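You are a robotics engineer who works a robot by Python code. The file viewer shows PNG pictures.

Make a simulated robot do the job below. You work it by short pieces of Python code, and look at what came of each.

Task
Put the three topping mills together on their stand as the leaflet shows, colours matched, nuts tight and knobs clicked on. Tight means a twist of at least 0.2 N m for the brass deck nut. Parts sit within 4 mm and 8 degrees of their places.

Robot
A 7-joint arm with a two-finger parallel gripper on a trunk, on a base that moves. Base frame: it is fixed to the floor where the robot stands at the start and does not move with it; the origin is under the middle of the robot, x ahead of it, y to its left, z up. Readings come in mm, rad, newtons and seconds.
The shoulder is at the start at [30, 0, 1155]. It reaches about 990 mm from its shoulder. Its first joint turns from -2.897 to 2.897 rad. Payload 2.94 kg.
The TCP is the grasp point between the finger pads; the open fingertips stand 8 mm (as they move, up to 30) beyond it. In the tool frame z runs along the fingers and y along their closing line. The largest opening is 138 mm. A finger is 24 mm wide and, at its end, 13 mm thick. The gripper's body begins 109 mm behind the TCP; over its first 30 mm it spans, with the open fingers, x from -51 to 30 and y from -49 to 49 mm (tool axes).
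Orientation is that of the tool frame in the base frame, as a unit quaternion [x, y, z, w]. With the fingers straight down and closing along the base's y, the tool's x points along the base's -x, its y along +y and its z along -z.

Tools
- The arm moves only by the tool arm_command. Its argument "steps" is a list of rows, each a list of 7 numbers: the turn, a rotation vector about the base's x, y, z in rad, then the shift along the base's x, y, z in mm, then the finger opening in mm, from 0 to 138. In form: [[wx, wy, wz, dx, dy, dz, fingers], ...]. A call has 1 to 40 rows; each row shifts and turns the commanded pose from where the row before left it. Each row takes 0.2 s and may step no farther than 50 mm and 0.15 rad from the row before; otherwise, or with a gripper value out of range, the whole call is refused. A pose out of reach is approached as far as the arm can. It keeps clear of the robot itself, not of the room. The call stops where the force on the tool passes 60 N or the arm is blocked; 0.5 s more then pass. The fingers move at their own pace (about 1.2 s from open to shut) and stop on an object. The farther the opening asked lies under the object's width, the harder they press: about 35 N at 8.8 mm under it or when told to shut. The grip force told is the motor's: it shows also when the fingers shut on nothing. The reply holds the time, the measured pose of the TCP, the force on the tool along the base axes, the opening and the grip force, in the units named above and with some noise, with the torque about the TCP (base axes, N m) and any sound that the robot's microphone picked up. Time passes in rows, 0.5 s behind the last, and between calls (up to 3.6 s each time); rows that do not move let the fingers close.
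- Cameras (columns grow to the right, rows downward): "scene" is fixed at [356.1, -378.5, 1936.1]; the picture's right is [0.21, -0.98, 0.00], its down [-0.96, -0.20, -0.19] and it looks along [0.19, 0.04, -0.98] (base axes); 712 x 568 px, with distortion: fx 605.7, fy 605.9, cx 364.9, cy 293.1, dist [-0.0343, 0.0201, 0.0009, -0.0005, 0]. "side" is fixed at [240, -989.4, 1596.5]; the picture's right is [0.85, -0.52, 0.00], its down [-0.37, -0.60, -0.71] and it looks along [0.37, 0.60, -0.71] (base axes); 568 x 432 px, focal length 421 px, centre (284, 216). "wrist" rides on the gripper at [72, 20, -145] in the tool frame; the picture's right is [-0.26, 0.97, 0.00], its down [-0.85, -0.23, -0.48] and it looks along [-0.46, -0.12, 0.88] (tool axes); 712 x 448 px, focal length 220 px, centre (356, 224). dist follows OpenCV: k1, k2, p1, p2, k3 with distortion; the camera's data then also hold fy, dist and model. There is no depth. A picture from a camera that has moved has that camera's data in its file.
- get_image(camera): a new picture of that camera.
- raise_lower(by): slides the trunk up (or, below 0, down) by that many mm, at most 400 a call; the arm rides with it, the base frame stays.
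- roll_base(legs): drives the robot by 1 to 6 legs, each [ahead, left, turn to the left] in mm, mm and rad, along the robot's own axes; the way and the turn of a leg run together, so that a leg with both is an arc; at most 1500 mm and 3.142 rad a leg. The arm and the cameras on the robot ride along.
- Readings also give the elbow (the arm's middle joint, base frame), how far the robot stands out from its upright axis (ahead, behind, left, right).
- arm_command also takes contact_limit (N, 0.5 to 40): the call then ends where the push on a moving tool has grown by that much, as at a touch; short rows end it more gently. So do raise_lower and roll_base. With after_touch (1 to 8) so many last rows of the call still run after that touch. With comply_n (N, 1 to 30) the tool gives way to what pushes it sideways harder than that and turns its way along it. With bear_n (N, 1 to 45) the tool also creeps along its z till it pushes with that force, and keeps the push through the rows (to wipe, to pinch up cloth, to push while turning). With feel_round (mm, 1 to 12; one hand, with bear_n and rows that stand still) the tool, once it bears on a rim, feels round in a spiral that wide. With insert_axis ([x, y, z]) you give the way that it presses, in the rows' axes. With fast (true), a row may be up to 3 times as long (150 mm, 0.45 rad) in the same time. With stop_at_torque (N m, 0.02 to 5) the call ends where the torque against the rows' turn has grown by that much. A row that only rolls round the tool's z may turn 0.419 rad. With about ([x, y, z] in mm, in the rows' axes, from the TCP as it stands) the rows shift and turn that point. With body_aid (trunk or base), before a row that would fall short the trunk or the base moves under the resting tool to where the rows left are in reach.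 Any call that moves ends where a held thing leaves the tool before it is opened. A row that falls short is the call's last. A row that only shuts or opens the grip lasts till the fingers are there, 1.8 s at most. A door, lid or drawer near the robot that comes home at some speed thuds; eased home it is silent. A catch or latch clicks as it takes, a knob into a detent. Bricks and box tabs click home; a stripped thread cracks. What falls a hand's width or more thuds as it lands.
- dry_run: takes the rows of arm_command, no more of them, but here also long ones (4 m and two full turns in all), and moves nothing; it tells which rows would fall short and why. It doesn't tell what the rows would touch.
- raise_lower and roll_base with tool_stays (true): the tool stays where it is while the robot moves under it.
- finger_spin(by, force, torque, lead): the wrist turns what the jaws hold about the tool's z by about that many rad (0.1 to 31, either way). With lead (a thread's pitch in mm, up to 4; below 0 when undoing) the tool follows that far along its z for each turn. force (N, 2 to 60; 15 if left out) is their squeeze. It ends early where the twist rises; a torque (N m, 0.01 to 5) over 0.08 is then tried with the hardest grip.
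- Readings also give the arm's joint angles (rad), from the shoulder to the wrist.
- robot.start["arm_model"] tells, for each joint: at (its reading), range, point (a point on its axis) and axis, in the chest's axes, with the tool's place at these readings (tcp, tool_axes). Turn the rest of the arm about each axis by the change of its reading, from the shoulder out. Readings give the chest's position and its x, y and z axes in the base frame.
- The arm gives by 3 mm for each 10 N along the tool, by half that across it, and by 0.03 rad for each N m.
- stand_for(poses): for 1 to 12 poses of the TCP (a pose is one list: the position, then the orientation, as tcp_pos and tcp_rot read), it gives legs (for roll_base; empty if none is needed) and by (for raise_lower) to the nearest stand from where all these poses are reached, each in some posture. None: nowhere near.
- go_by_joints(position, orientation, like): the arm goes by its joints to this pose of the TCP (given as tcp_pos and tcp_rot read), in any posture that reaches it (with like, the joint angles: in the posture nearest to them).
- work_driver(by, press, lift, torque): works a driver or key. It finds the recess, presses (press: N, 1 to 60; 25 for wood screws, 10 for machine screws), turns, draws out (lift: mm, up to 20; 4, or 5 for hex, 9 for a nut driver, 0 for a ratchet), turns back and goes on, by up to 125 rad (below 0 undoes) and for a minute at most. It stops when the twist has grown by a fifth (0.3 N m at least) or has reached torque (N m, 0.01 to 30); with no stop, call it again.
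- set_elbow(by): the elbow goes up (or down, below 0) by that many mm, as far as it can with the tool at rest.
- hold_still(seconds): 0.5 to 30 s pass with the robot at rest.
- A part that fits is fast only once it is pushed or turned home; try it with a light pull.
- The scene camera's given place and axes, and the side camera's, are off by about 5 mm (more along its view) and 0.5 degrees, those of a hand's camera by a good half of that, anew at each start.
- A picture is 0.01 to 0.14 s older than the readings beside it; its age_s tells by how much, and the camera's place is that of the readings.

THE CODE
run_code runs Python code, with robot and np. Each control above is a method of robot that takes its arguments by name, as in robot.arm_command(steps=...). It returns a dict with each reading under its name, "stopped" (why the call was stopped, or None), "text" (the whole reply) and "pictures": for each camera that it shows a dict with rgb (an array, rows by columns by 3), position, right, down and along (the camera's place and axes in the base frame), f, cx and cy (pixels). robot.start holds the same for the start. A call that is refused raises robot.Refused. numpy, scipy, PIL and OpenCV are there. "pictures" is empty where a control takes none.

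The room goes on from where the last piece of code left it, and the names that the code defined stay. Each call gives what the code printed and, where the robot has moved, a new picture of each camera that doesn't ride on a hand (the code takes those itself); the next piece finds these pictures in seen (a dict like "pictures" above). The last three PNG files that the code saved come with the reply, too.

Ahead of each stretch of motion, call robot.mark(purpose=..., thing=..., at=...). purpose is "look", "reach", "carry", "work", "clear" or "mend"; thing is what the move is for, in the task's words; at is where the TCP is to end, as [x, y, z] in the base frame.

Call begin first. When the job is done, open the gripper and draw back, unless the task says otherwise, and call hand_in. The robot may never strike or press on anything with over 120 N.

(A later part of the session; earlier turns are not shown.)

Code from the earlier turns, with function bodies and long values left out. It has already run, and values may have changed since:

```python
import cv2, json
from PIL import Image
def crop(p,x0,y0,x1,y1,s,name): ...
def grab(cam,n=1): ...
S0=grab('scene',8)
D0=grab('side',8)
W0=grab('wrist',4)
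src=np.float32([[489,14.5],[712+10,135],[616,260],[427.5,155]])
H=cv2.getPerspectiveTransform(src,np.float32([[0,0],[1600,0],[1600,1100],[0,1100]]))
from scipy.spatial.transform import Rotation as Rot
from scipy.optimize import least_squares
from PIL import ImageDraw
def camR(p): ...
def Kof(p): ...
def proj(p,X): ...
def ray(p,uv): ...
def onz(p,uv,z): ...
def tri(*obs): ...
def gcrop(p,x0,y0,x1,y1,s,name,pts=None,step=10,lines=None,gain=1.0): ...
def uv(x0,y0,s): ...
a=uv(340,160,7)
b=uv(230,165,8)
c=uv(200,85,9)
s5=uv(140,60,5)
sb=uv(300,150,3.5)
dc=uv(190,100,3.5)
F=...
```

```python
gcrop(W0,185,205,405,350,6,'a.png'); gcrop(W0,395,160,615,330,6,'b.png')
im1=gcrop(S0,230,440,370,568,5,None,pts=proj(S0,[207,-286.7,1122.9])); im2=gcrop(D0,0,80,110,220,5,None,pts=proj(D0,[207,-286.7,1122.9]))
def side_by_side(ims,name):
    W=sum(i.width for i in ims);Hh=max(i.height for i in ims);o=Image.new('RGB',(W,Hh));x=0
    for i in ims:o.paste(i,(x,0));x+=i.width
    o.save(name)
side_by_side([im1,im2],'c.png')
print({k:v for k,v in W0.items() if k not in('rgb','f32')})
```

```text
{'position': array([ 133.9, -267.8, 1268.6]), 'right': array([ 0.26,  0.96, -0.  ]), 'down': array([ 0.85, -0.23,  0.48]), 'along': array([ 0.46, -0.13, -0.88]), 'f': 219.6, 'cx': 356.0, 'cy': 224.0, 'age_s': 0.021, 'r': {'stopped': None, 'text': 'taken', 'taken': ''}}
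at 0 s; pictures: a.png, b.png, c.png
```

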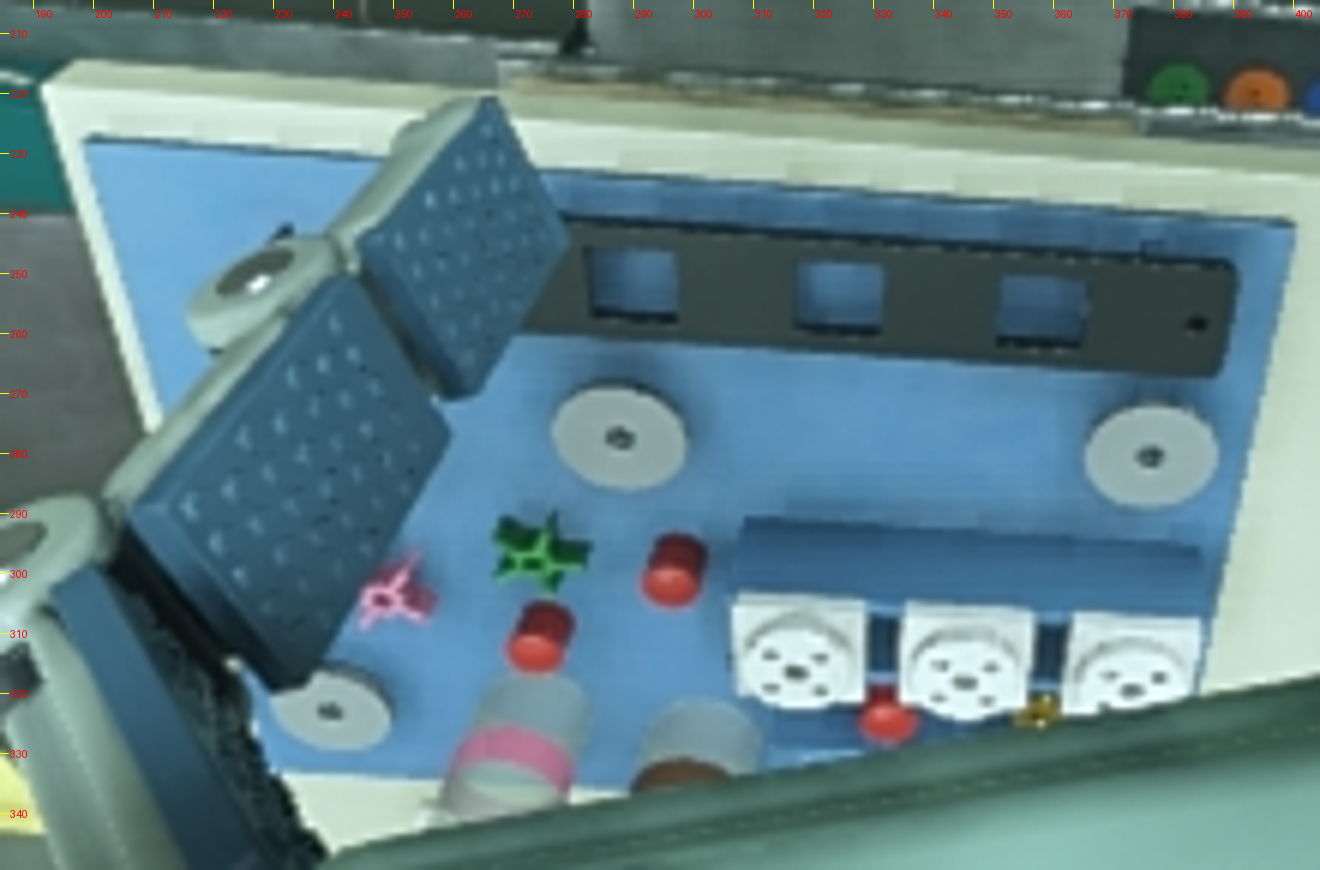

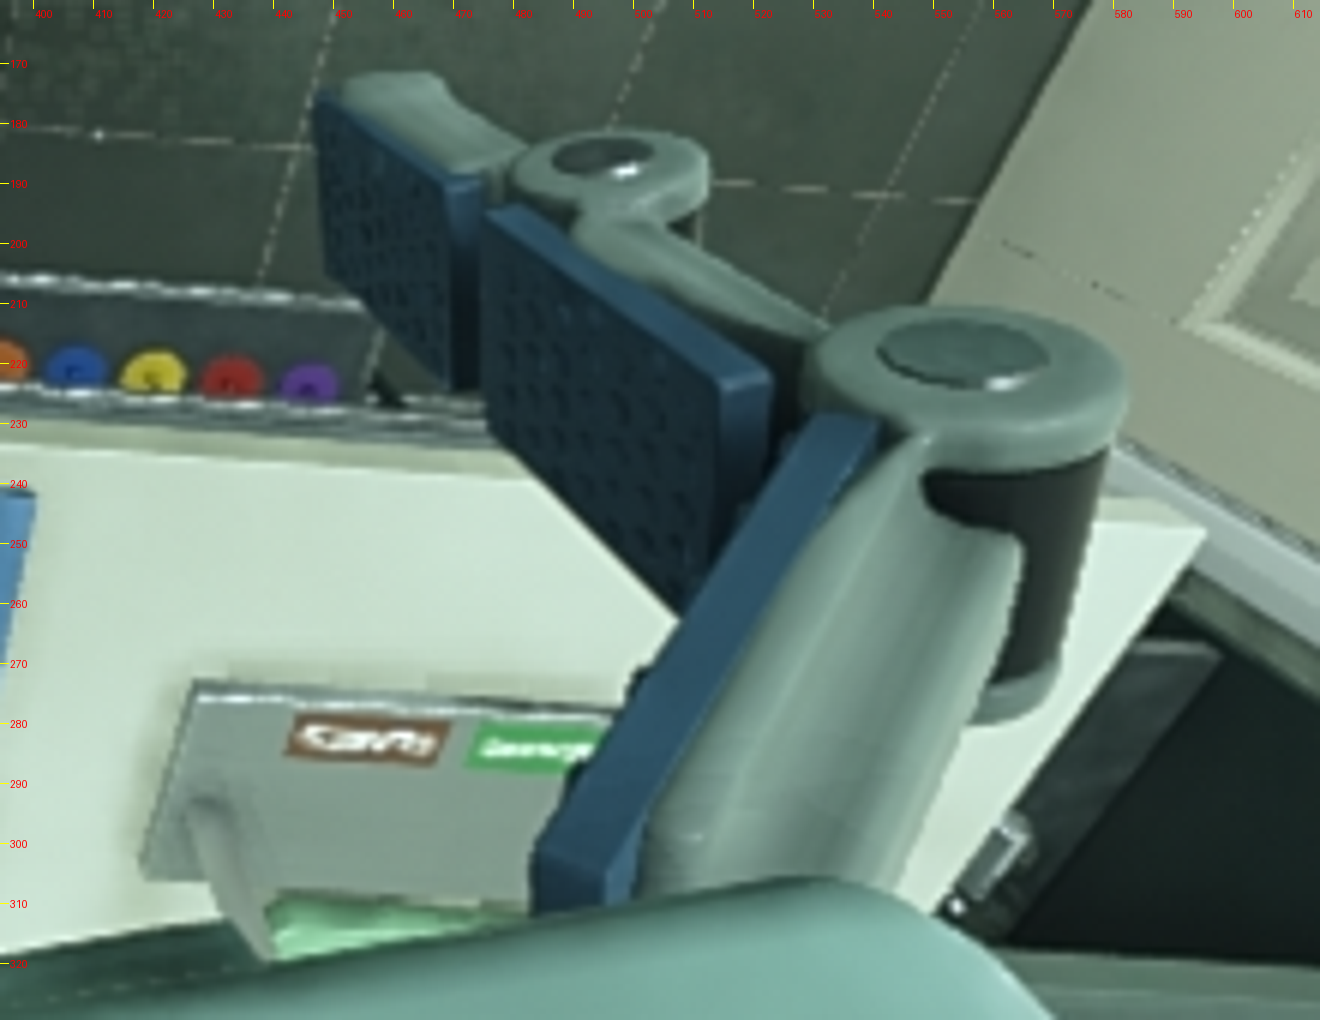

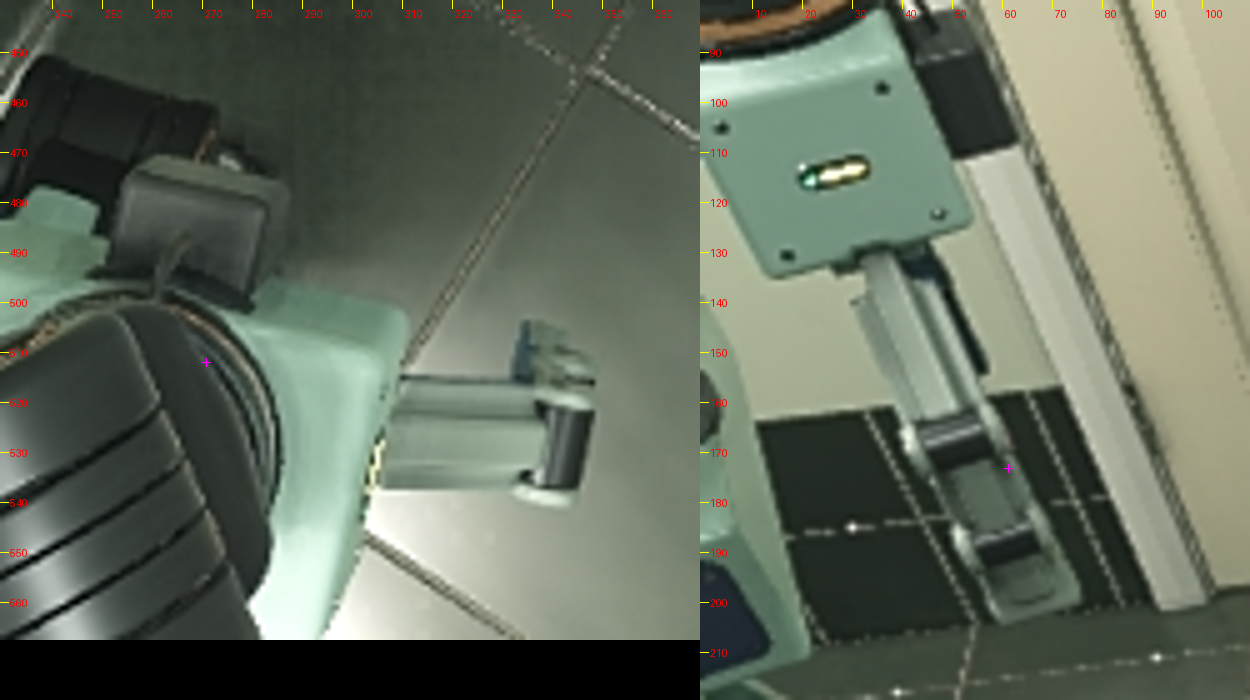

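```python
# nominal mount
Rt0=np.diag([-1.,1,-1])
Rm=camR(W0)@Rt0   # rows: camera axes in tool frame
print(Rm)
Pm=np.array([72,20,-145.])
OBS=[] # (frame, name, uv, sigma)
FR={'S':S0,'D':D0,'W0':W0}
for k,(u1,u2) in F.items():
    sg=1.0 if k.startswith(('post','knob','tube','wh')) or 'col' in k else 0.4
    OBS+= [('S',k,np.array(u1),sg),('D',k,np.array(u2),sg)]
a=uv(185,205,6); b=uv(395,160,6)
for k,q in dict(lid2=a(620,438),lid1=a(1150,456),lid3=a(331,711),body3=a(796,671),body2=a(965,682),body1=a(1132,690),deckh1=a(1196,323),mat1=a(1293,225),mat4=a(86,141),knob2=a(671,583),knob3=a(537,650),whG=a(535,557),whP=a(387,598),st_c4=b(194,697),st_c3=b(139,863),body3c2=a(732,604),body3c1=a(865,609)).items():
    OBS.append(('W0',k,np.array(q),0.6))
def adj(p,d):
    q=dict(p); R=camR(p); Rn=Rot.from_rotvec(d[3:6]).as_matrix()@R
    q['position']=np.array(p['position'])+R.T@d[:3]; q['right'],q['down'],q['along']=Rn; return q
CAL={'S':np.zeros(6),'D':np.zeros(6),'W':np.zeros(6)}
PT={}
EXTRA=[]
def cam(fr,cal=None):
    cal=cal or CAL
    p=FR[fr] if isinstance(fr,str) else fr
    key='S' if 'dist' in p else ('W' if p['cx']==356 else 'D')
    return adj(p,cal[key])
def BA(verbose=True):
    global CAL,PT
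    cnt={}
    for o in OBS: cnt[o[1]]=cnt.get(o[1],0)+1
    names=[n for n in cnt if cnt[n]>=2]
    wf=sorted({o[0] for o in OBS if o[0][0]=='W'})
    for n in names:
        if n not in PT: PT[n]=tri(*[(cam(o[0]),o[2]) for o in OBS if o[1]==n])[0]
    ix={n:i for i,n in enumerate(names)}
    byf={}
    for o in OBS:
        if o[1] in ix: byf.setdefault(o[0],[]).append(o)
    x0=np.r_[CAL['S'],CAL['D'],CAL['W'],np.zeros(6*len(wf)),np.concatenate([PT[n] for n in names])]
    pr=np.r_[[5,5,8,.009,.009,.009]*2,[2.5,2.5,3,.005,.005,.005],[.4,.4,.4,.001,.001,.001]*len(wf)]
    def res(x,rep=False):
        cal={'S':x[:6],'D':x[6:12],'W':x[12:18]}; X=x[len(pr):].reshape(-1,3); out=[x[:len(pr)]/pr]
        for f,os_ in byf.items():
            p=cam(f,cal)
            if f in wf: p=adj(p,x[18+6*wf.index(f):24+6*wf.index(f)])
            e=proj(p,X[[ix[o[1]] for o in os_]])-np.array([o[2] for o in os_])
            if rep: print(f,'rms',np.sqrt((e**2).mean()).round(2),[(o[1],ee.round(1)) for o,ee in zip(os_,e) if np.abs(ee).max()>2.2*o[3]])
            out.append((e/np.array([o[3] for o in os_])[:,None]).ravel())
        g=lambda n:X[ix[n]]
        for fn in EXTRA: out.append(np.atleast_1d(fn(g)))
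        return np.concatenate(out)
    s=least_squares(res,x0,loss='soft_l1',x_scale='jac')
    x=s.x; CAL={'S':x[:6],'D':x[6:12],'W':x[12:18]}
    for n in names: PT[n]=x[len(pr):].reshape(-1,3)[ix[n]]
    if verbose:
        res(x,True)
        for k,v in CAL.items(): print(k,v[:3],np.degrees(v[3:]))
        for i,f in enumerate(wf): print(f,x[18+6*i:21+6*i],np.degrees(x[21+6*i:24+6*i]))
    return s
def level(ns,sg=.3): return lambda g:(np.array([g(n)[2] for n in ns])-np.mean([g(n)[2] for n in ns]))/sg
EXTRA=[level(['mat1','mat2','mat3','mat4']),level(['st_c1','st_c2','st_c3','st_c4']),level(['lid1','lid2','lid3']),level(['body1','body2','body3']),level(['deckh1','deckh2']),level(['sh1top','sh2top','sh3top'])]
BA()
for n,X in PT.items(): print(n,X)
```

```text
[[-0.26  0.96  0.  ]
 [-0.85 -0.23 -0.48]
 [-0.46 -0.13  0.88]]
S rms 0.14 []
D rms 0.21 []
W0 rms 0.37 [('st_c3', array([0. , 1.8]))]
S [-2.91  3.19 -0.73] [0.53 0.44 0.14]
D [-0.39  1.86 -4.32] [ 0.16 -0.78  0.12]
W [0.27 1.16 0.66] [ 0.13 -0.05  0.06]
W0 [0.01 0.03 0.01] [ 0. -0.  0.]
body1 [ 645.44 -357.96  865.17]
body2 [ 619.34 -429.91  865.17]
body3 [ 593.47 -501.01  865.15]
body3c1 [ 576.18 -464.09  854.58]
body3c2 [ 555.81 -518.87  855.57]
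body3c3 [ 610.85 -538.58  854.84]
body3c4 [ 631.6  -484.36  855.39]
lid1 [ 559.83 -325.57  810.78]
lid2 [ 487.09 -555.89  810.74]
lid3 [ 621.42 -777.9   810.77]
nut1 [ 717.55 -421.2   813.28]
nut2 [ 749.42 -517.25  813.72]
sh1top [ 760.01 -399.73  940.6 ]
sh2top [ 733.67 -471.48  940.6 ]
sh3top [ 707.76 -542.47  940.61]
sh1col [ 759.3  -399.79  829.57]
sh2col [ 733.18 -471.39  830.91]
sh3col [ 707.72 -542.56  830.8 ]
knob1 [ 692.5  -494.11  820.32]
knob2 [ 572.89 -564.47  819.2 ]
knob3 [ 599.   -647.4   819.07]
st_c1 [700.59 131.76 803.07]
st_c2 [811.96  91.01 803.09]
st_c3 [ 696.5  -227.32  803.05]
st_c4 [ 584.89 -187.67  803.16]
postLtop [758.12  92.55 931.95]
postRtop [ 656.61 -193.82  931.59]
postLsh [757.78  93.69 915.03]
postRsh [ 656.5  -194.41  916.25]
deckh1 [ 487.68 -289.63  815.93]
deckh2 [ 384.2  -575.07  815.95]
mat1 [ 464.13 -239.87  796.39]
mat2 [ 842.83 -376.48  796.4 ]
mat3 [ 671.34 -851.22  796.35]
mat4 [ 292.44 -713.8   796.4 ]
whG [ 546.88 -626.1   811.8 ]
whP [ 551.21 -708.12  812.6 ]
whB [ 372.51 -654.4   813.09]
tubeB [ 700.16 -603.92  889.92]
tubeP [ 658.19 -682.12  887.76]
tubeG [ 465.64 -679.51  888.02]
rackc [ 688.63 -554.82  824.28]
at 0 s; pictures: none, as the robot has not moved
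```

```python
TH=np.arctan2(*(PT['mat2']-PT['mat1']+PT['mat3']-PT['mat4'])[[1,0]]); print(TH,np.degrees(TH))
N=np.array([np.cos(TH),np.sin(TH),0]);T_=np.array([-np.sin(TH),np.cos(TH),0]);Z=np.array([0,0,1.])
def toUV(X): X=np.array(X); return np.array([X@N,X@T_,X[2]])
def frUV(u,v,z): return u*N+v*T_+z*Z
for q in [[93,207],[546,491],[300,341]]: print(toUV(onz(cam('S'),q,794)))
for n,X in PT.items(): print(n,toUV(X))
def Rtool(yaw): return Rot.from_euler('z',yaw)*Rot.from_quat([0,1,0,0])
def pose(X,yaw): return list(map(float,X))+list(map(float,Rtool(yaw).as_quat()))
L=[pose(PT['postLtop']+[0,0,50],TH),pose(PT['nut2']+[0,0,15],TH),pose(PT['whP']+[0,0,15],TH),pose(PT['whB']+[0,0,15],TH),pose(frUV(682,268,1100),TH)]
for l in (L,L+[pose(PT['tubeP'],TH)],L+[pose(PT['tubeP'],TH),pose(PT['lid3']+[0,0,15],TH)],L[1:]+[pose(PT['tubeP'],TH),pose(PT['lid3']+[0,0,15],TH)]):
    r=robot.stand_for(poses=l); print(r['text'])
```

```text
-0.347074502967206 -19.88590419662167
[497.   437.04 794.  ]
[ 499.35 -586.97  794.  ]
[491.96 -59.2  794.  ]
body1 [ 728.71 -117.07  865.17]
body2 [ 728.65 -193.61  865.17]
body3 [ 728.5  -269.27  865.15]
body3c1 [ 699.69 -240.43  854.58]
body3c2 [ 699.16 -298.87  855.57]
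body3c3 [ 757.62 -298.69  854.84]
body3c4 [ 758.7  -240.64  855.39]
lid1 [ 637.19 -115.73  810.78]
lid2 [ 647.13 -357.06  810.74]
lid3 [ 848.96 -520.14  810.77]
nut1 [ 818.04 -152.01  813.28]
nut2 [ 880.67 -231.5   813.72]
sh1top [ 850.66 -117.38  940.6 ]
sh2top [ 850.3  -193.81  940.6 ]
sh3top [ 850.08 -269.38  940.61]
sh1col [ 850.01 -117.68  829.57]
sh2col [ 849.8  -193.89  830.91]
sh3col [ 850.07 -269.47  830.8 ]
knob1 [ 819.27 -229.09  820.32]
knob2 [ 730.73 -335.95  819.2 ]
knob3 [ 783.49 -405.04  819.07]
st_c1 [614.   362.21 803.07]
st_c2 [732.59 361.77 803.09]
st_c3 [732.29  23.15 803.05]
st_c4 [613.85  22.47 803.16]
postLtop [681.43 344.91 931.95]
postRtop [683.39  41.09 931.59]
postLsh [680.73 345.87 915.03]
postRsh [683.48  40.49 916.25]
deckh1 [ 557.12 -106.48  815.93]
deckh2 [ 556.9  -410.09  815.95]
mat1 [518.05 -67.69 796.39]
mat2 [920.63 -67.35 796.4 ]
mat3 [ 920.85 -572.11  796.35]
mat4 [ 517.8  -571.77  796.4 ]
whG [ 727.23 -402.74  811.8 ]
whP [ 759.21 -478.41  812.6 ]
whB [ 572.89 -488.67  813.09]
tubeB [ 863.84 -329.75  889.92]
tubeP [ 850.96 -417.57  887.76]
tubeG [ 669.01 -480.6   888.02]
rackc [ 836.28 -287.5   824.28]
legs: [[300.0, -225.0, 0.0], [0.0, 0.0, -0.262]]
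by: 0.0
legs: [[300.0, -225.0, 0.0], [0.0, 0.0, -0.262]]
by: 0.0
legs: [[300.0, -225.0, 0.0], [0.0, 0.0, -0.262]]
by: 0.0
legs: [[225.0, -300.0, 0.0]]
by: 0.0
at 0 s; pictures: scene, side
```

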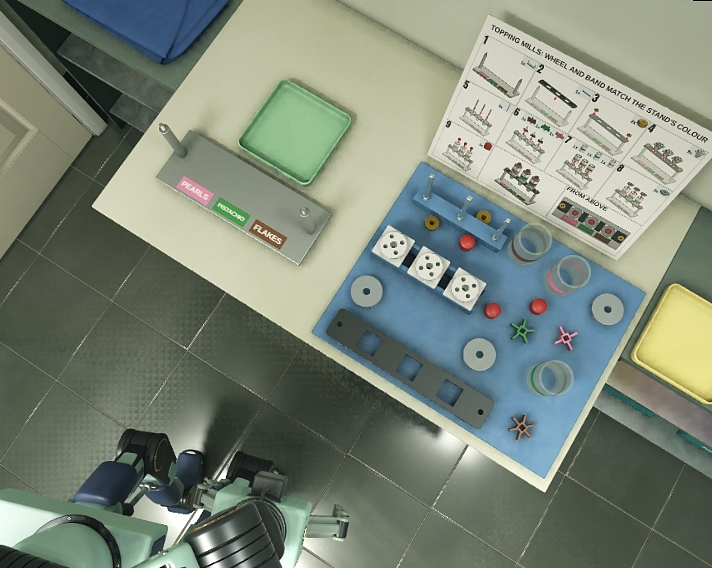

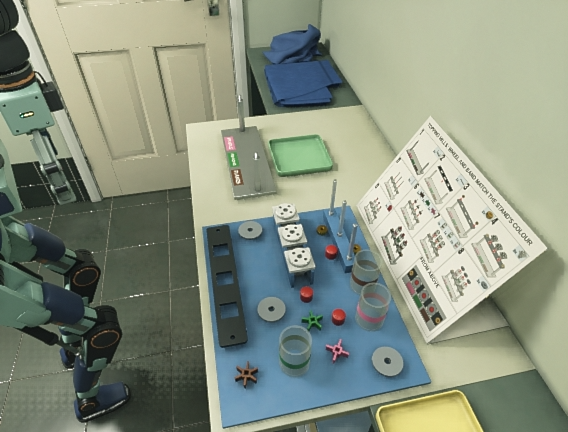

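```python
AM=robot.start['arm_model']; q0=np.array(AM['at']); AX=np.array(AM['axis']); AX/=np.linalg.norm(AX,axis=1,keepdims=True); AP=np.array(AM['point']); RG=np.array(AM['range'])
def fk(q):
    R=np.eye(3);t=np.zeros(3)
    for i in range(7):
        Ri=Rot.from_rotvec(AX[i]*(q[i]-q0[i])).as_matrix(); ti=AP[i]-Ri@AP[i]
        t=R@ti+t;R=R@Ri
    return R@np.array(AM['tcp'])+t, R@np.array(AM['tool_axes']).T
def ik(X,Rt,base,zc=1155,qi=None):
    bx,by,h=base; Rb=Rot.from_euler('z',h).as_matrix(); Xc=Rb.T@(np.array(X)-[bx,by,zc]); Rc=Rb.T@Rt
    qi=q0 if qi is None else qi
    def r(q):
        p,R=fk(q); return np.r_[p-Xc,300*Rot.from_matrix(R@Rc.T).as_rotvec(),0.05*(q-qi)]
    s=least_squares(r,np.clip(qi,RG[:,0]+1e-3,RG[:,1]-1e-3),bounds=(RG[:,0],RG[:,1])); return s.x,np.linalg.norm(r(s.x)[:6])
tg=dict(deck=frUV(557,-258,830),postL=frUV(682,344,960),nut2=frUV(880,-231,840),millL=frUV(682,268,1100),whP=frUV(759,-478,840),whB=frUV(573,-488,840),tubeP=frUV(851,-417,890),lid3=frUV(849,-520,840),sh3=frUV(850,-269,1000))
for bu,bv in [(195,-110),(195,-160),(195,-220)]:
    B=frUV(bu,bv,0);print(bu,bv)
    for n,X in tg.items():
        q,e=ik(X,Rtool(TH).as_matrix(),(B[0],B[1],TH)); print('  ',n,q,round(e,1))
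```

```text
195 -110
   deck [ 0.22  0.63 -0.22  2.25  0.45  0.3  -0.83] 0.0
   postL [-0.98  0.97 -0.42  1.05  0.37  1.19  0.6 ] 0.0
   nut2 [ 0.02  1.21 -0.37  0.91  0.4   1.07 -0.36] 0.0
   millL [-0.94  0.69 -0.45  1.16  0.29  1.36  0.52] 0.0
   whP [ 0.43  1.15 -0.37  1.04  0.4   1.01 -0.8 ] 0.0
   whB [ 0.58  0.84 -0.33  1.72  0.41  0.65 -1.14] 0.0
   tubeP [ 0.34  1.28 -0.39  0.62  0.38  1.29 -0.57] 0.0
   lid3 [ 0.55  1.54 -0.31  0.19  0.32  1.36 -0.61] 25.7
   sh3 [ 0.04  0.93 -0.44  1.    0.37  1.27 -0.43] 0.0
195 -160
   deck [ 0.1   0.61 -0.21  2.31  0.47  0.27 -0.72] 0.0
   postL [-0.98  1.11 -0.41  0.76  0.37  1.32  0.7 ] 0.0
   nut2 [-0.06  1.19 -0.37  0.97  0.4   1.05 -0.29] 0.0
   millL [-0.96  0.8  -0.45  0.95  0.32  1.45  0.6 ] 0.0
   whP [ 0.34  1.08 -0.36  1.21  0.4   0.92 -0.77] 0.0
   whB [ 0.5   0.78 -0.32  1.86  0.42  0.57 -1.1 ] 0.0
   tubeP [ 0.24  1.18 -0.39  0.84  0.39  1.19 -0.55] 0.0
   lid3 [ 0.51  1.54 -0.18  0.19  0.18  1.4  -0.54] 6.2
   sh3 [-0.05  0.9  -0.45  1.07  0.37  1.24 -0.36] 0.0
195 -220
   deck [-0.08  0.59 -0.21  2.35  0.51  0.24 -0.59] 0.0
   postL [-0.88  1.37  0.09  0.19 -0.08  1.55  0.9 ] 12.4
   nut2 [-0.16  1.18 -0.37  1.    0.4   1.03 -0.21] 0.0
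   millL [-0.93  1.02 -0.43  0.53  0.36  1.63  0.72] 0.0
   whP [ 0.23  1.01 -0.36  1.36  0.41  0.85 -0.71] 0.0
   whB [ 0.4   0.71 -0.31  2.    0.43  0.49 -1.02] 0.0
   tubeP [ 0.12  1.1  -0.39  1.    0.39  1.11 -0.49] 0.0
   lid3 [ 0.33  1.33 -0.37  0.66  0.39  1.2  -0.57] 0.0
   sh3 [-0.16  0.87 -0.45  1.12  0.36  1.22 -0.27] 0.0
at 0 s; pictures: none, as the robot has not moved
```

```python
d=frUV(190,-120,0)[:2]; th=TH
V=np.array([[np.sin(th)/th,-(1-np.cos(th))/th],[(1-np.cos(th))/th,np.sin(th)/th]])
leg=np.linalg.solve(V,d); print(leg)
robot.mark(purpose='reach',thing='deck',at=[float(x) for x in frUV(397,-407,1123)])
r=robot.roll_base(legs=[[float(leg[0]),float(leg[1]),float(th)]]); print(r['text'])
print(toUV(r['tcp_pos']), toUV(r['chest position']))
W1=grab('wrist',3); FR['W1']=W1
def tool_of(p):
    Rt=camR(p).T@Rm   # tool axes in base (columns)
    return p['position']-Rt@Pm,Rt
print(tool_of(W1))
crop(W1,0,0,712,448,2,'a.png')
```

```text
[ 167.26 -151.77]
time: 2.2
tcp_pos: [230.7, -515.2, 1122.9]
tcp_rot: [0.172, 0.985, 0.0, 0.0]
ft_force: [0.3, -0.4, -0.7]
torque: [0.05, -0.03, -0.02]
opening: 138.2
grip_force: 0.1
joint angles: [0.086, -0.12, -0.873, 2.094, -0.103, 1.127, -0.909]
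elbow: [132.4, -196.8, 1516.6]
trunk travel left (down, up): [-375.0, 79.0]
robot x, y, heading: [131.9, -174.6, -0.344]
stands out: [283.0, 283.0, 283.0, 381.0]
chest position: [135.1, -174.5, 1155.5]
chest axes: [[0.941, -0.3384, -0.0002], [0.3384, 0.941, 0.0002], [0.0001, -0.0003, 1.0]]
[ 392.19 -406.01 1122.9 ] [ 186.4  -118.14 1155.5 ]
(array([ 230.67, -515.52, 1123.83]), array([[-0.94,  0.34,  0.  ],
       [ 0.34,  0.94, -0.  ],
       [-0.  ,  0.  , -1.  ]]))
at 2 s; pictures: scene, side, a.png
```

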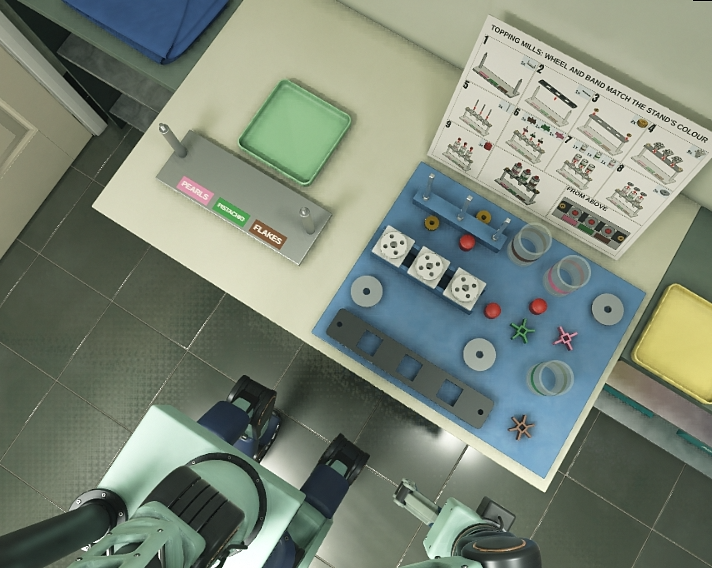

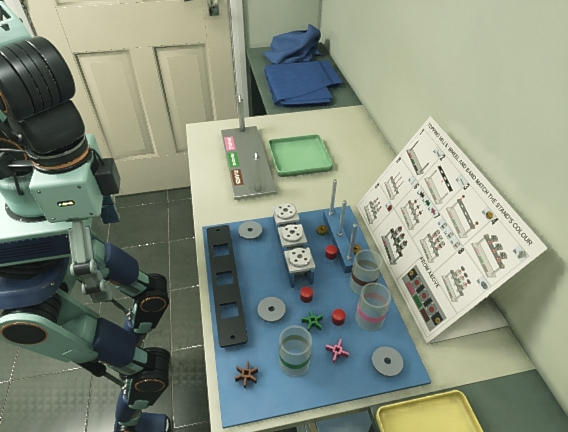

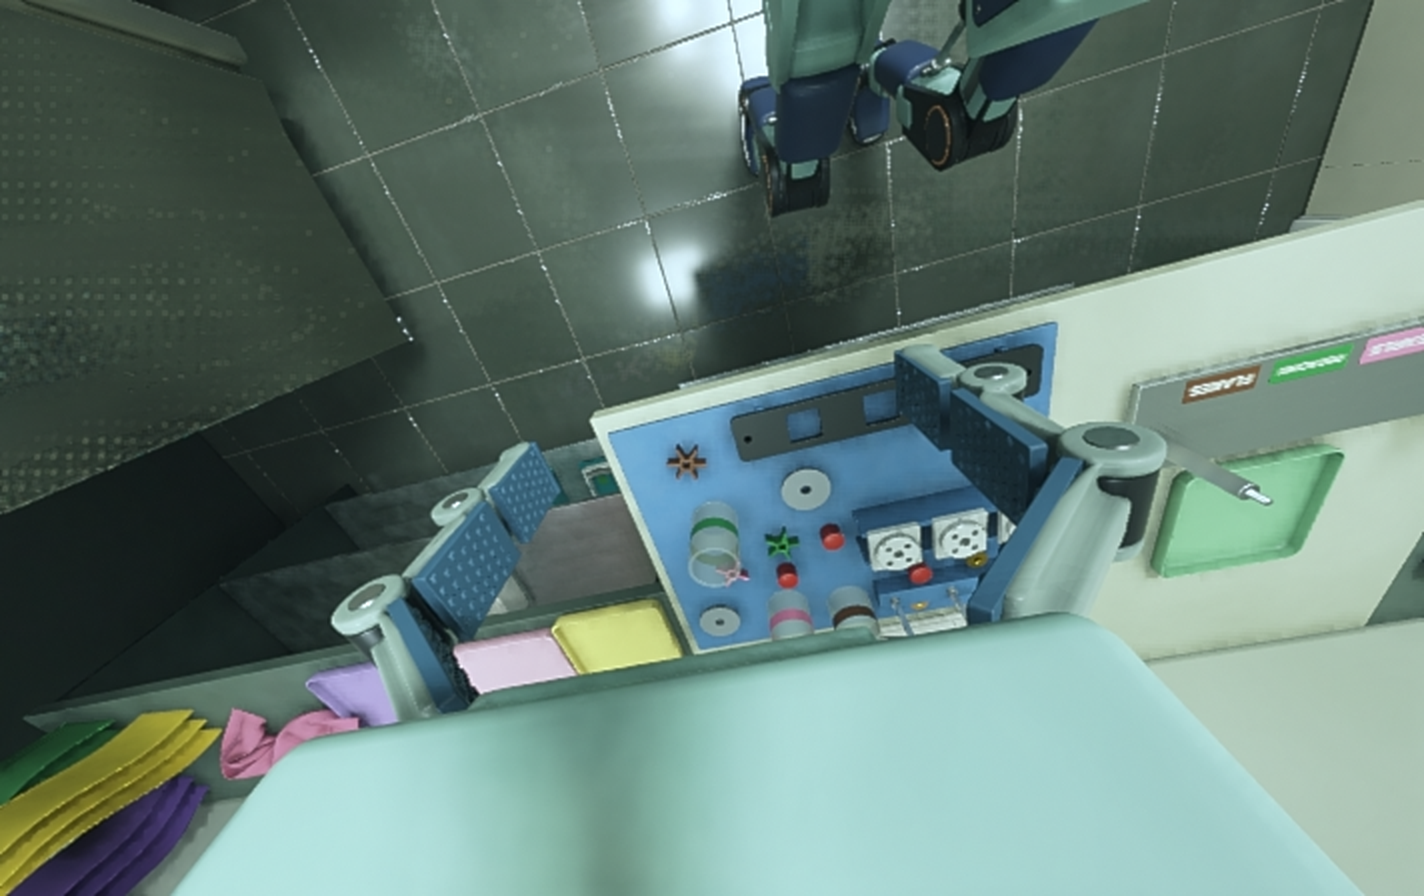

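```python
LOG=[]
ST={'r':r,'open':138.0}
def cur():
    p=robot.get_image(camera='wrist')['pictures']['wrist']; X,R=tool_of(p); return X,R
def yaw_of(R): return np.arctan2(-R[1,0],-R[0,0])
def rows_for(X0,R0,wps,R1=None,op0=None,op1=None,vmax=45,wmax=0.13,rad=40,rot_span=(0,1),op_span=(0,1),minrows=1):
    P=[np.array(X0,float)]+[np.array(w,float) for w in wps]
    # polyline with rounded corners
    pts=[P[0]]
    for i in range(1,len(P)-1):
        a_,b_,c_=P[i-1],P[i],P[i+1]; l1=np.linalg.norm(b_-a_);l2=np.linalg.norm(c_-b_)
        rr=rad[i-1] if hasattr(rad,'__len__') else rad
        r_=min(rr,l1*(0.5 if i>1 else .9),l2*(0.5 if i<len(P)-2 else .9))
        if r_<1e-3: pts.append(b_); continue
        s_=b_+(a_-b_)/l1*r_; e_=b_+(c_-b_)/l2*r_
        for t in np.linspace(0,1,12): pts.append((1-t)**2*s_+2*t*(1-t)*b_+t*t*e_)
    pts.append(P[-1]); pts=np.array(pts)
    s=np.r_[0,np.cumsum(np.linalg.norm(np.diff(pts,axis=0),axis=1))]; Ltot=s[-1]
    rv=np.zeros(3) if R1 is None else Rot.from_matrix(R1@R0.T).as_rotvec()
    for n in range(minrows,41):
        k=min(3,n//3)
        w=np.ones(n)
        for j in range(k): w[j]=w[n-1-j]=(j+1)/(k+1)
        f=np.r_[0,np.cumsum(w)]/w.sum()
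        fr=np.clip((f-rot_span[0])/(rot_span[1]-rot_span[0]),0,1)
        if np.diff(f).max()*Ltot<=vmax and np.diff(fr).max()*np.linalg.norm(rv)<=wmax: break
    else: raise Exception('too long')
    Q=np.stack([np.interp(f*Ltot,s,pts[:,i]) for i in range(3)],1) if Ltot>1e-6 else np.tile(P[0],(n+1,1))
    fo=np.clip((f-op_span[0])/(op_span[1]-op_span[0]),0,1)
    rows=[]
    for j in range(n):
        o=op0+(op1-op0)*fo[j+1]
        rows.append([float(x) for x in np.r_[rv*(fr[j+1]-fr[j]),Q[j+1]-Q[j],o]])
    return rows
def show(r):
    X,R=cur(); ST['X'],ST['R']=X,R
    tilt=Rot.from_matrix(R@Rtool(yaw_of(R)).as_matrix().T).as_rotvec()
    F_=np.array(r['ft_force']); Tq=np.array(r['torque'])
    print('t',r['time'],'stop:',r['stopped'],'| uvz',toUV(X),'read',toUV(r['tcp_pos']),'yaw-TH %.2f'%np.degrees(yaw_of(R)-TH),'tilt',np.degrees(toUV(tilt))[:2],'F',toUV(F_),'Tq',toUV(Tq),'open',r['opening'],'grip',r['grip_force'])
    std=('time','tcp_pos','tcp_rot','ft_force','torque','opening','grip_force','joint angles','elbow','trunk travel','robot x','stands out','chest')
    ex=[l for l in r['text'].split('\n') if not l.startswith(std)]
    if ex: print('   ',ex)
    LOG.append((X,R,{k:v for k,v in r.items() if k!='pictures'})); ST['r']=r
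def cmd(rows,**kw):
    r=robot.arm_command(steps=rows,**kw); ST['open']=rows[-1][6]; show(r); return r
def go(wps,yaw=None,op=None,R1=None,tail=0,kw={},**k):
    X,R=cur()
    if yaw is not None: R1=Rtool(TH+np.radians(yaw)).as_matrix()
    op=ST['open'] if op is None else op
    rows=rows_for(X,R,[frUV(*w) for w in wps],R1,k.pop('op0',ST['open']),op,**k)
    rows+=[[0,0,0,0,0,0,float(op)]]*tail
    return cmd(rows,**kw)
def mark(purpose,thing,uvz): robot.mark(purpose=purpose,thing=thing,at=[float(x) for x in frUV(*uvz)])
def snap(name,n=3):
    FR[name]=grab('wrist',n); return FR[name]
mark('reach','deck',(557,-258,930))
go([(557,-258,930)],yaw=0,op=126)
W2=snap('W2'); crop(W2,0,0,712,448,2,'a.png')
```

```text
t 4.7 stop: None | uvz [ 557.02 -257.39  930.55] read [ 557.18 -258.28  929.9 ] yaw-TH -0.11 tilt [-0.04  0.13] F [-0.03  0.09  0.  ] Tq [ 0.    0.02 -0.03] open 126.5 grip 0.0
    ["joints allow a turn about the tool's z of: [4.363, -3.665]"]
at 5 s; pictures: scene, side, a.png
```

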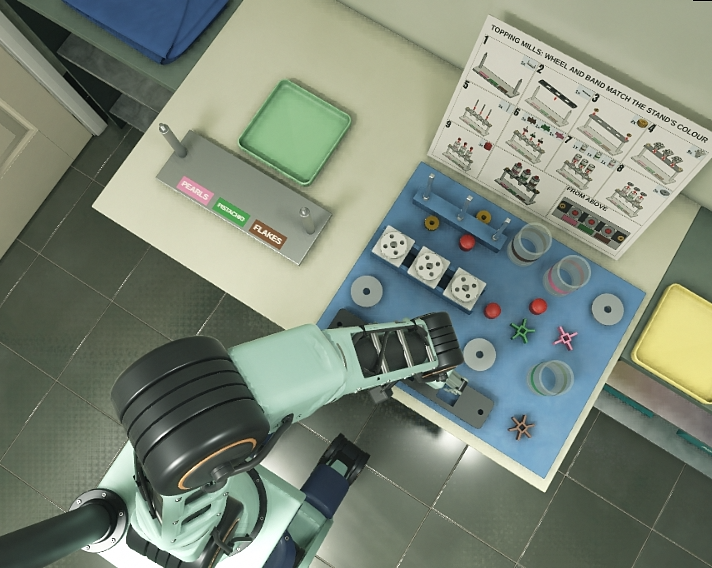

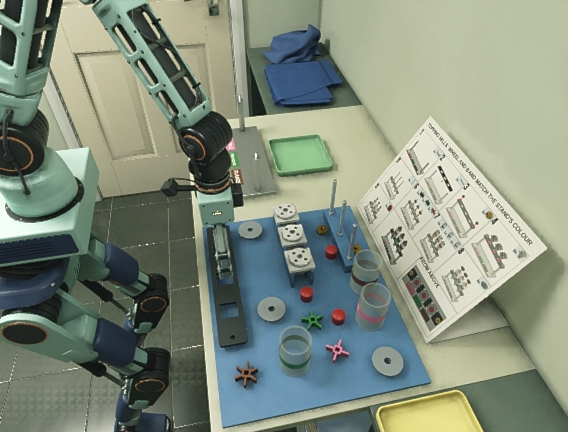

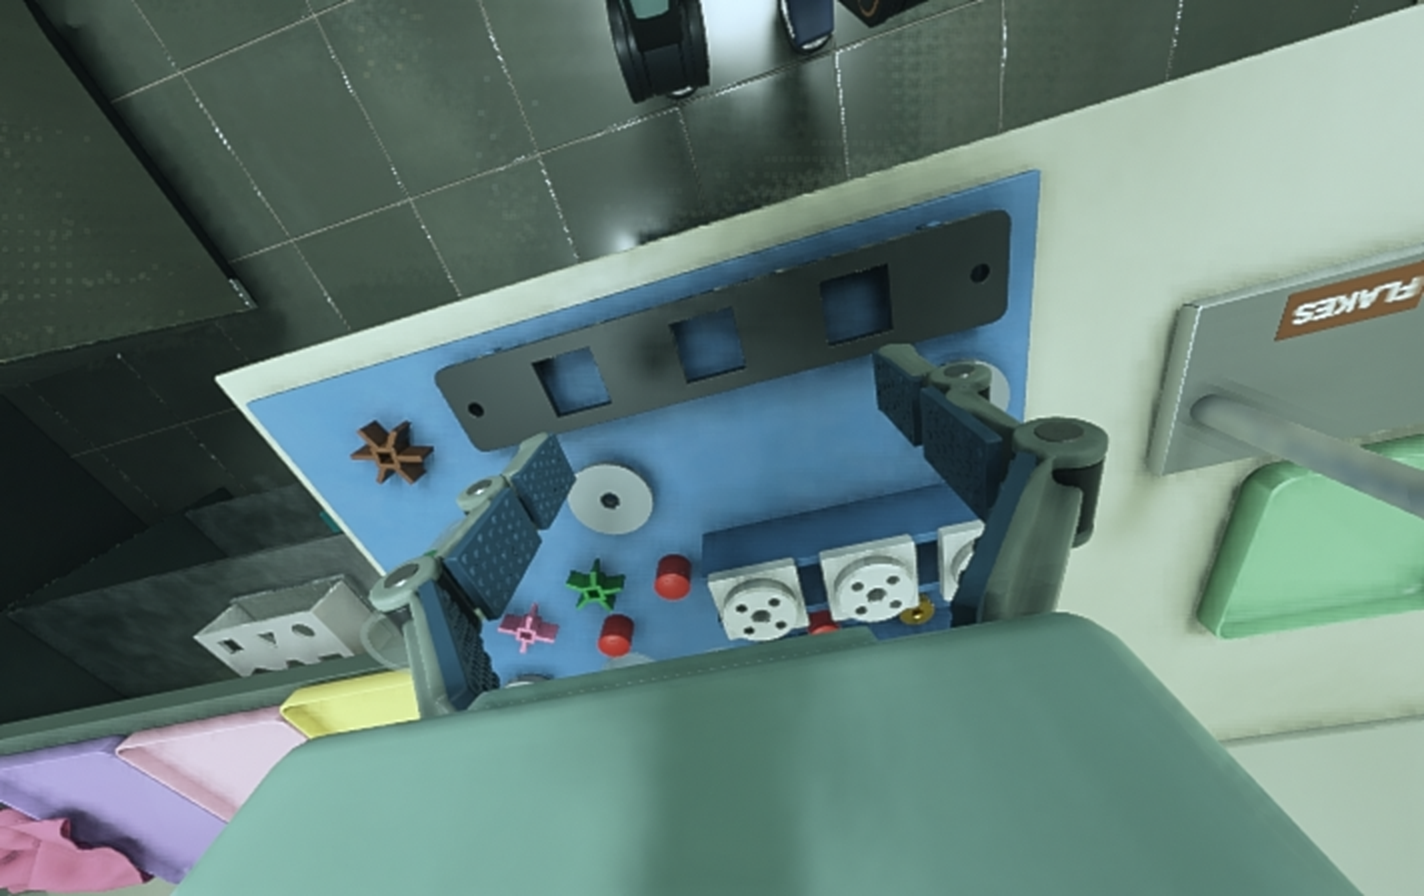

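```python
def tiles(p,items,name,h=10,s=12,cols=5,gain=1.0):
    ims=[]
    for n,q in items:
        x0,y0=int(round(q[0]))-h,int(round(q[1]))-h
        im=gcrop(p,x0,y0,x0+2*h,y0+2*h,s,None,pts=[q],step=5,gain=gain); ImageDraw.Draw(im).text((30,im.height-12),n+' %.1f %.1f'%tuple(q),fill=(255,255,0)); ims.append(im)
    w=ims[0].width; rows=(len(ims)+cols-1)//cols
    o=Image.new('RGB',(w*min(cols,len(ims)),w*rows))
    for i,im in enumerate(ims): o.paste(im,((i%cols)*w,(i//cols)*w))
    if name:o.save(name)
    return o
def blob(p,q,r,sign=1,chan=None,it=3):
    g=p['f32'].mean(2) if chan is None else p['f32']@np.array(chan,float)
    q=np.array(q,float)
    for _ in range(it):
        yy,xx=np.mgrid[-r:r+.01:.25,-r:r+.01:.25]
        v=sign*cv2.remap(g.astype(np.float32),(xx+q[0]).astype(np.float32),(yy+q[1]).astype(np.float32),cv2.INTER_LINEAR)
        d=np.hypot(xx,yy); bg=np.median(v[(d>r*.85)&(d<=r)]); lo=np.percentile(v[d<r*.7],15)
        w=np.clip((bg-v)/(bg-lo)*2-.5,0,1)*(d<=r)
        q=q+[(w*xx).sum()/w.sum(),(w*yy).sum()/w.sum()]
    return q
def vis(fr,names):
    out=[]
    for n in names:
        q=proj(cam(fr),PT[n])[0]
        if 10<q[0]<FR[fr]['rgb'].shape[1]-10 and 10<q[1]<FR[fr]['rgb'].shape[0]-10: out.append((n,q))
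    return out
tiles(W1,vis('W1',['deckh2','lid2','lid3','body2','body3','whB','whG','mat1','mat4','st_c4','knob2','knob3','nut1','postRtop','postRsh']),'a.png')
tiles(W2,vis('W2',['deckh1','deckh2','lid2','body2','body3','whB','whG','whP','mat1','mat4','st_c4','st_c3','knob2','knob3','nut1','body3c1','body3c2']),'b.png')
```

```text
at 5 s; pictures: a.png, b.png
```

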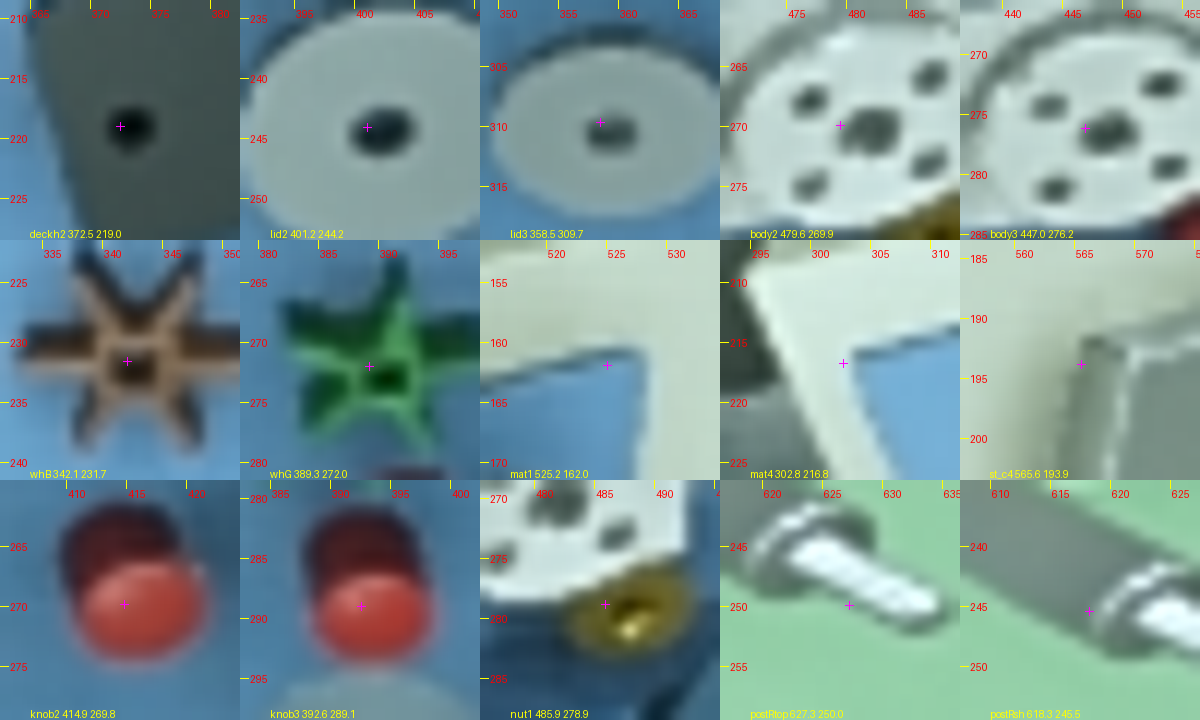

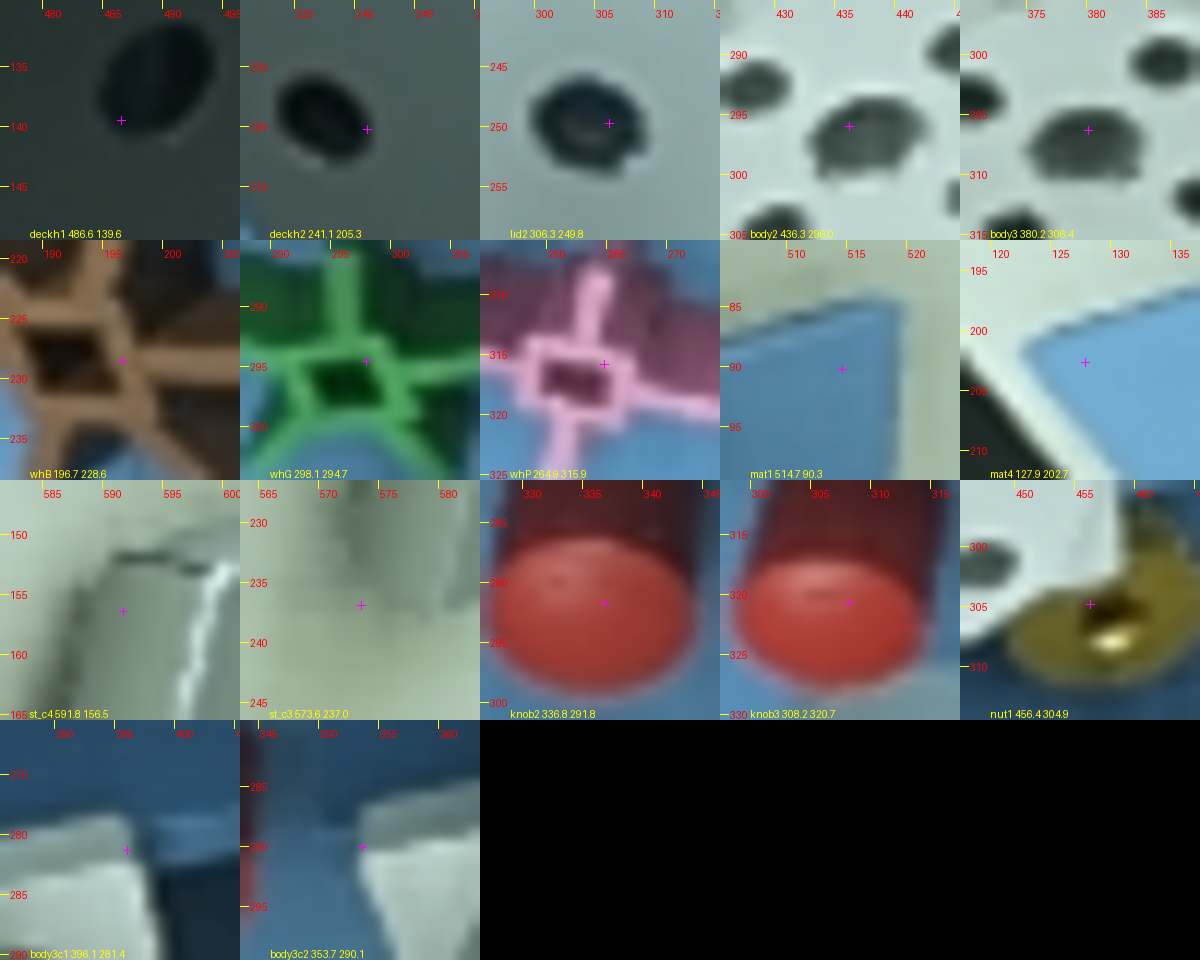

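```python
def untile(items,XY,h=10,s=12,cols=5):
    w=2*h*s; i=int(XY[1]//w)*cols+int(XY[0]//w); n,q=items[i]
    return n,np.array([int(round(q[0]))-h+(XY[0]%w)/s-.5,int(round(q[1]))-h+(XY[1]%w)/s-.5])
def addobs(fr,n,q,sg=.4):
    global OBS
    OBS=[o for o in OBS if not(o[0]==fr and o[1]==n)]; OBS.append((fr,n,np.array(q,float),sg))
i1=vis('W1',['deckh2','lid2','lid3','body2','body3','whB','whG','mat1','mat4','st_c4','knob2','knob3','nut1','postRtop','postRsh'])
i2=vis('W2',['deckh1','deckh2','lid2','body2','body3','whB','whG','whP','mat1','mat4','st_c4','st_c3','knob2','knob3','nut1','body3c1','body3c2'])
for XY,sg in [((131,129),.3),((382,131),.3),((611,133),.3),((870,131),.3),((1108,132),.3),((132,369),.3),((385,379),.3),((646,353),.5),((851,354),.5),((1131,355),.7),((142,611),.6),((371,619),.6),((631,612),.6),((921,609),1),((813,553),1)]:
    addobs('W1',*untile(i1,XY),sg)
for XY,sg in [((157,80),.3),((324,119),.3),((588,125),.4),((868,139),.5),((1086,146),.5),((66,364),.4),((343,384),.4),((574,383),.4),((902,301),.5),((1021,352),.5),((224,566),.7),((445,607),.8),((594,616),.6),((828,623),.6),((143,856),.5),((358,848),.5)]:
    addobs('W2',*untile(i2,XY),sg)
# refine the hole centres in the fixed views
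for fr,ns,r_ in [('S',['deckh1','deckh2'],5),('D',['deckh1','deckh2'],4),('S',['lid1','lid2','lid3'],6),('D',['lid1','lid2','lid3'],5.5)]:
    for n in ns:
        q=[o[2] for o in OBS if o[0]==fr and o[1]==n][0]; q2=blob(FR[fr],q,r_); print(fr,n,q,q2); addobs(fr,n,q2,.25)
BA()
for n,X in PT.items(): print(n,toUV(X))
```

```text
S deckh1 [338.93 323.5 ] [339.07 323.84]
S deckh2 [480.07 411.21] [480.07 411.6 ]
D deckh1 [217.5  229.79] [217.51 229.63]
D deckh2 [232.07 336.36] [232.2  336.61]
S lid1 [365.93 290.93] [366.05 290.98]
S lid2 [478.93 353.79] [479.17 354.06]
S lid3 [607.21 308.64] [607.25 309.  ]
D lid1 [249.5 229. ] [249.61 229.15]
D lid2 [270.93 308.36] [270.9  308.32]
D lid3 [386.93 360.07] [387.02 360.35]
S rms 0.17 []
D rms 0.51 [('postRtop', array([1.5, 4. ]))]
W0 rms 0.5 [('st_c3', array([0.5, 2.2]))]
W1 rms 0.25 []
W2 rms 0.19 []
S [-5.33  4.31  4.15] [0.71 0.33 0.4 ]
D [-1.74 -1.24  0.37] [ 0.13 -0.53  0.27]
W [-0.19  2.53  0.89] [0.2  0.18 0.24]
W0 [ 0.02  0.1  -0.22] [0.04 0.01 0.  ]
W1 [ 0.06 -0.06  0.09] [-0.03 -0.01 -0.01]
W2 [-0.09  0.01  0.12] [0.   0.01 0.01]
body1 [ 721.89 -119.98  873.98]
body2 [ 722.24 -195.35  874.  ]
body3 [ 722.3  -270.22  873.96]
body3c1 [ 693.96 -241.24  863.16]
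body3c2 [ 693.66 -299.25  863.65]
body3c3 [ 751.3  -299.02  863.86]
body3c4 [ 752.08 -241.72  864.4 ]
lid1 [ 631.57 -119.55  820.77]
lid2 [ 642.32 -357.58  820.73]
lid3 [ 842.05 -517.87  820.8 ]
nut1 [ 810.   -154.34  823.32]
nut2 [ 872.19 -232.39  823.55]
sh1top [ 842.38 -119.41  948.1 ]
sh2top [ 842.43 -194.81  948.1 ]
sh3top [ 842.6  -269.4   948.12]
sh1col [ 841.39 -120.22  839.2 ]
sh2col [ 841.61 -195.35  840.43]
sh3col [ 842.26 -269.9   840.3 ]
knob1 [ 811.66 -230.23  830.03]
knob2 [ 724.82 -336.2   829.29]
knob3 [ 776.89 -404.75  829.86]
st_c1 [606.35 350.3  814.49]
st_c2 [722.96 350.28 814.51]
st_c3 [724.28  17.62 814.48]
st_c4 [607.29  16.61 814.56]
postLtop [672.88 334.04 941.25]
postRtop [679.63  40.48 922.71]
postLsh [672.16 334.89 924.63]
postRsh [676.57  35.29 924.67]
deckh1 [ 552.47 -110.84  825.98]
deckh2 [ 553.52 -410.35  825.91]
mat1 [513.72 -72.28 806.97]
mat2 [910.5  -70.61 806.97]
mat3 [ 913.24 -568.43  806.94]
mat4 [ 515.41 -569.72  806.97]
whG [ 721.38 -402.21  824.03]
whP [ 752.73 -477.12  823.99]
whB [ 569.95 -488.34  823.93]
tubeB [ 856.34 -329.13  898.3 ]
tubeP [ 844.04 -415.93  896.27]
tubeG [ 664.78 -478.97  896.62]
rackc [ 828.73 -287.77  833.91]
at 5 s; pictures: none, as the robot has not moved
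```

```python
def toolcam():
    p=dict(position=Pm.copy(),right=Rm[0],down=Rm[1],along=Rm[2],f=W0['f'],cx=356.,cy=224.); return adj(p,CAL['W'])
def onplane(p,q,P0,n):
    d=ray(p,q)[0]; return p['position']+d*((np.array(P0)-p['position'])@n)/(d@n)
gcrop(W2,400,120,540,260,8,'a.png',gain=1.5); gcrop(W2,210,160,350,300,8,'b.png',gain=1.5)
```

```text
at 5 s; pictures: a.png, b.png
```

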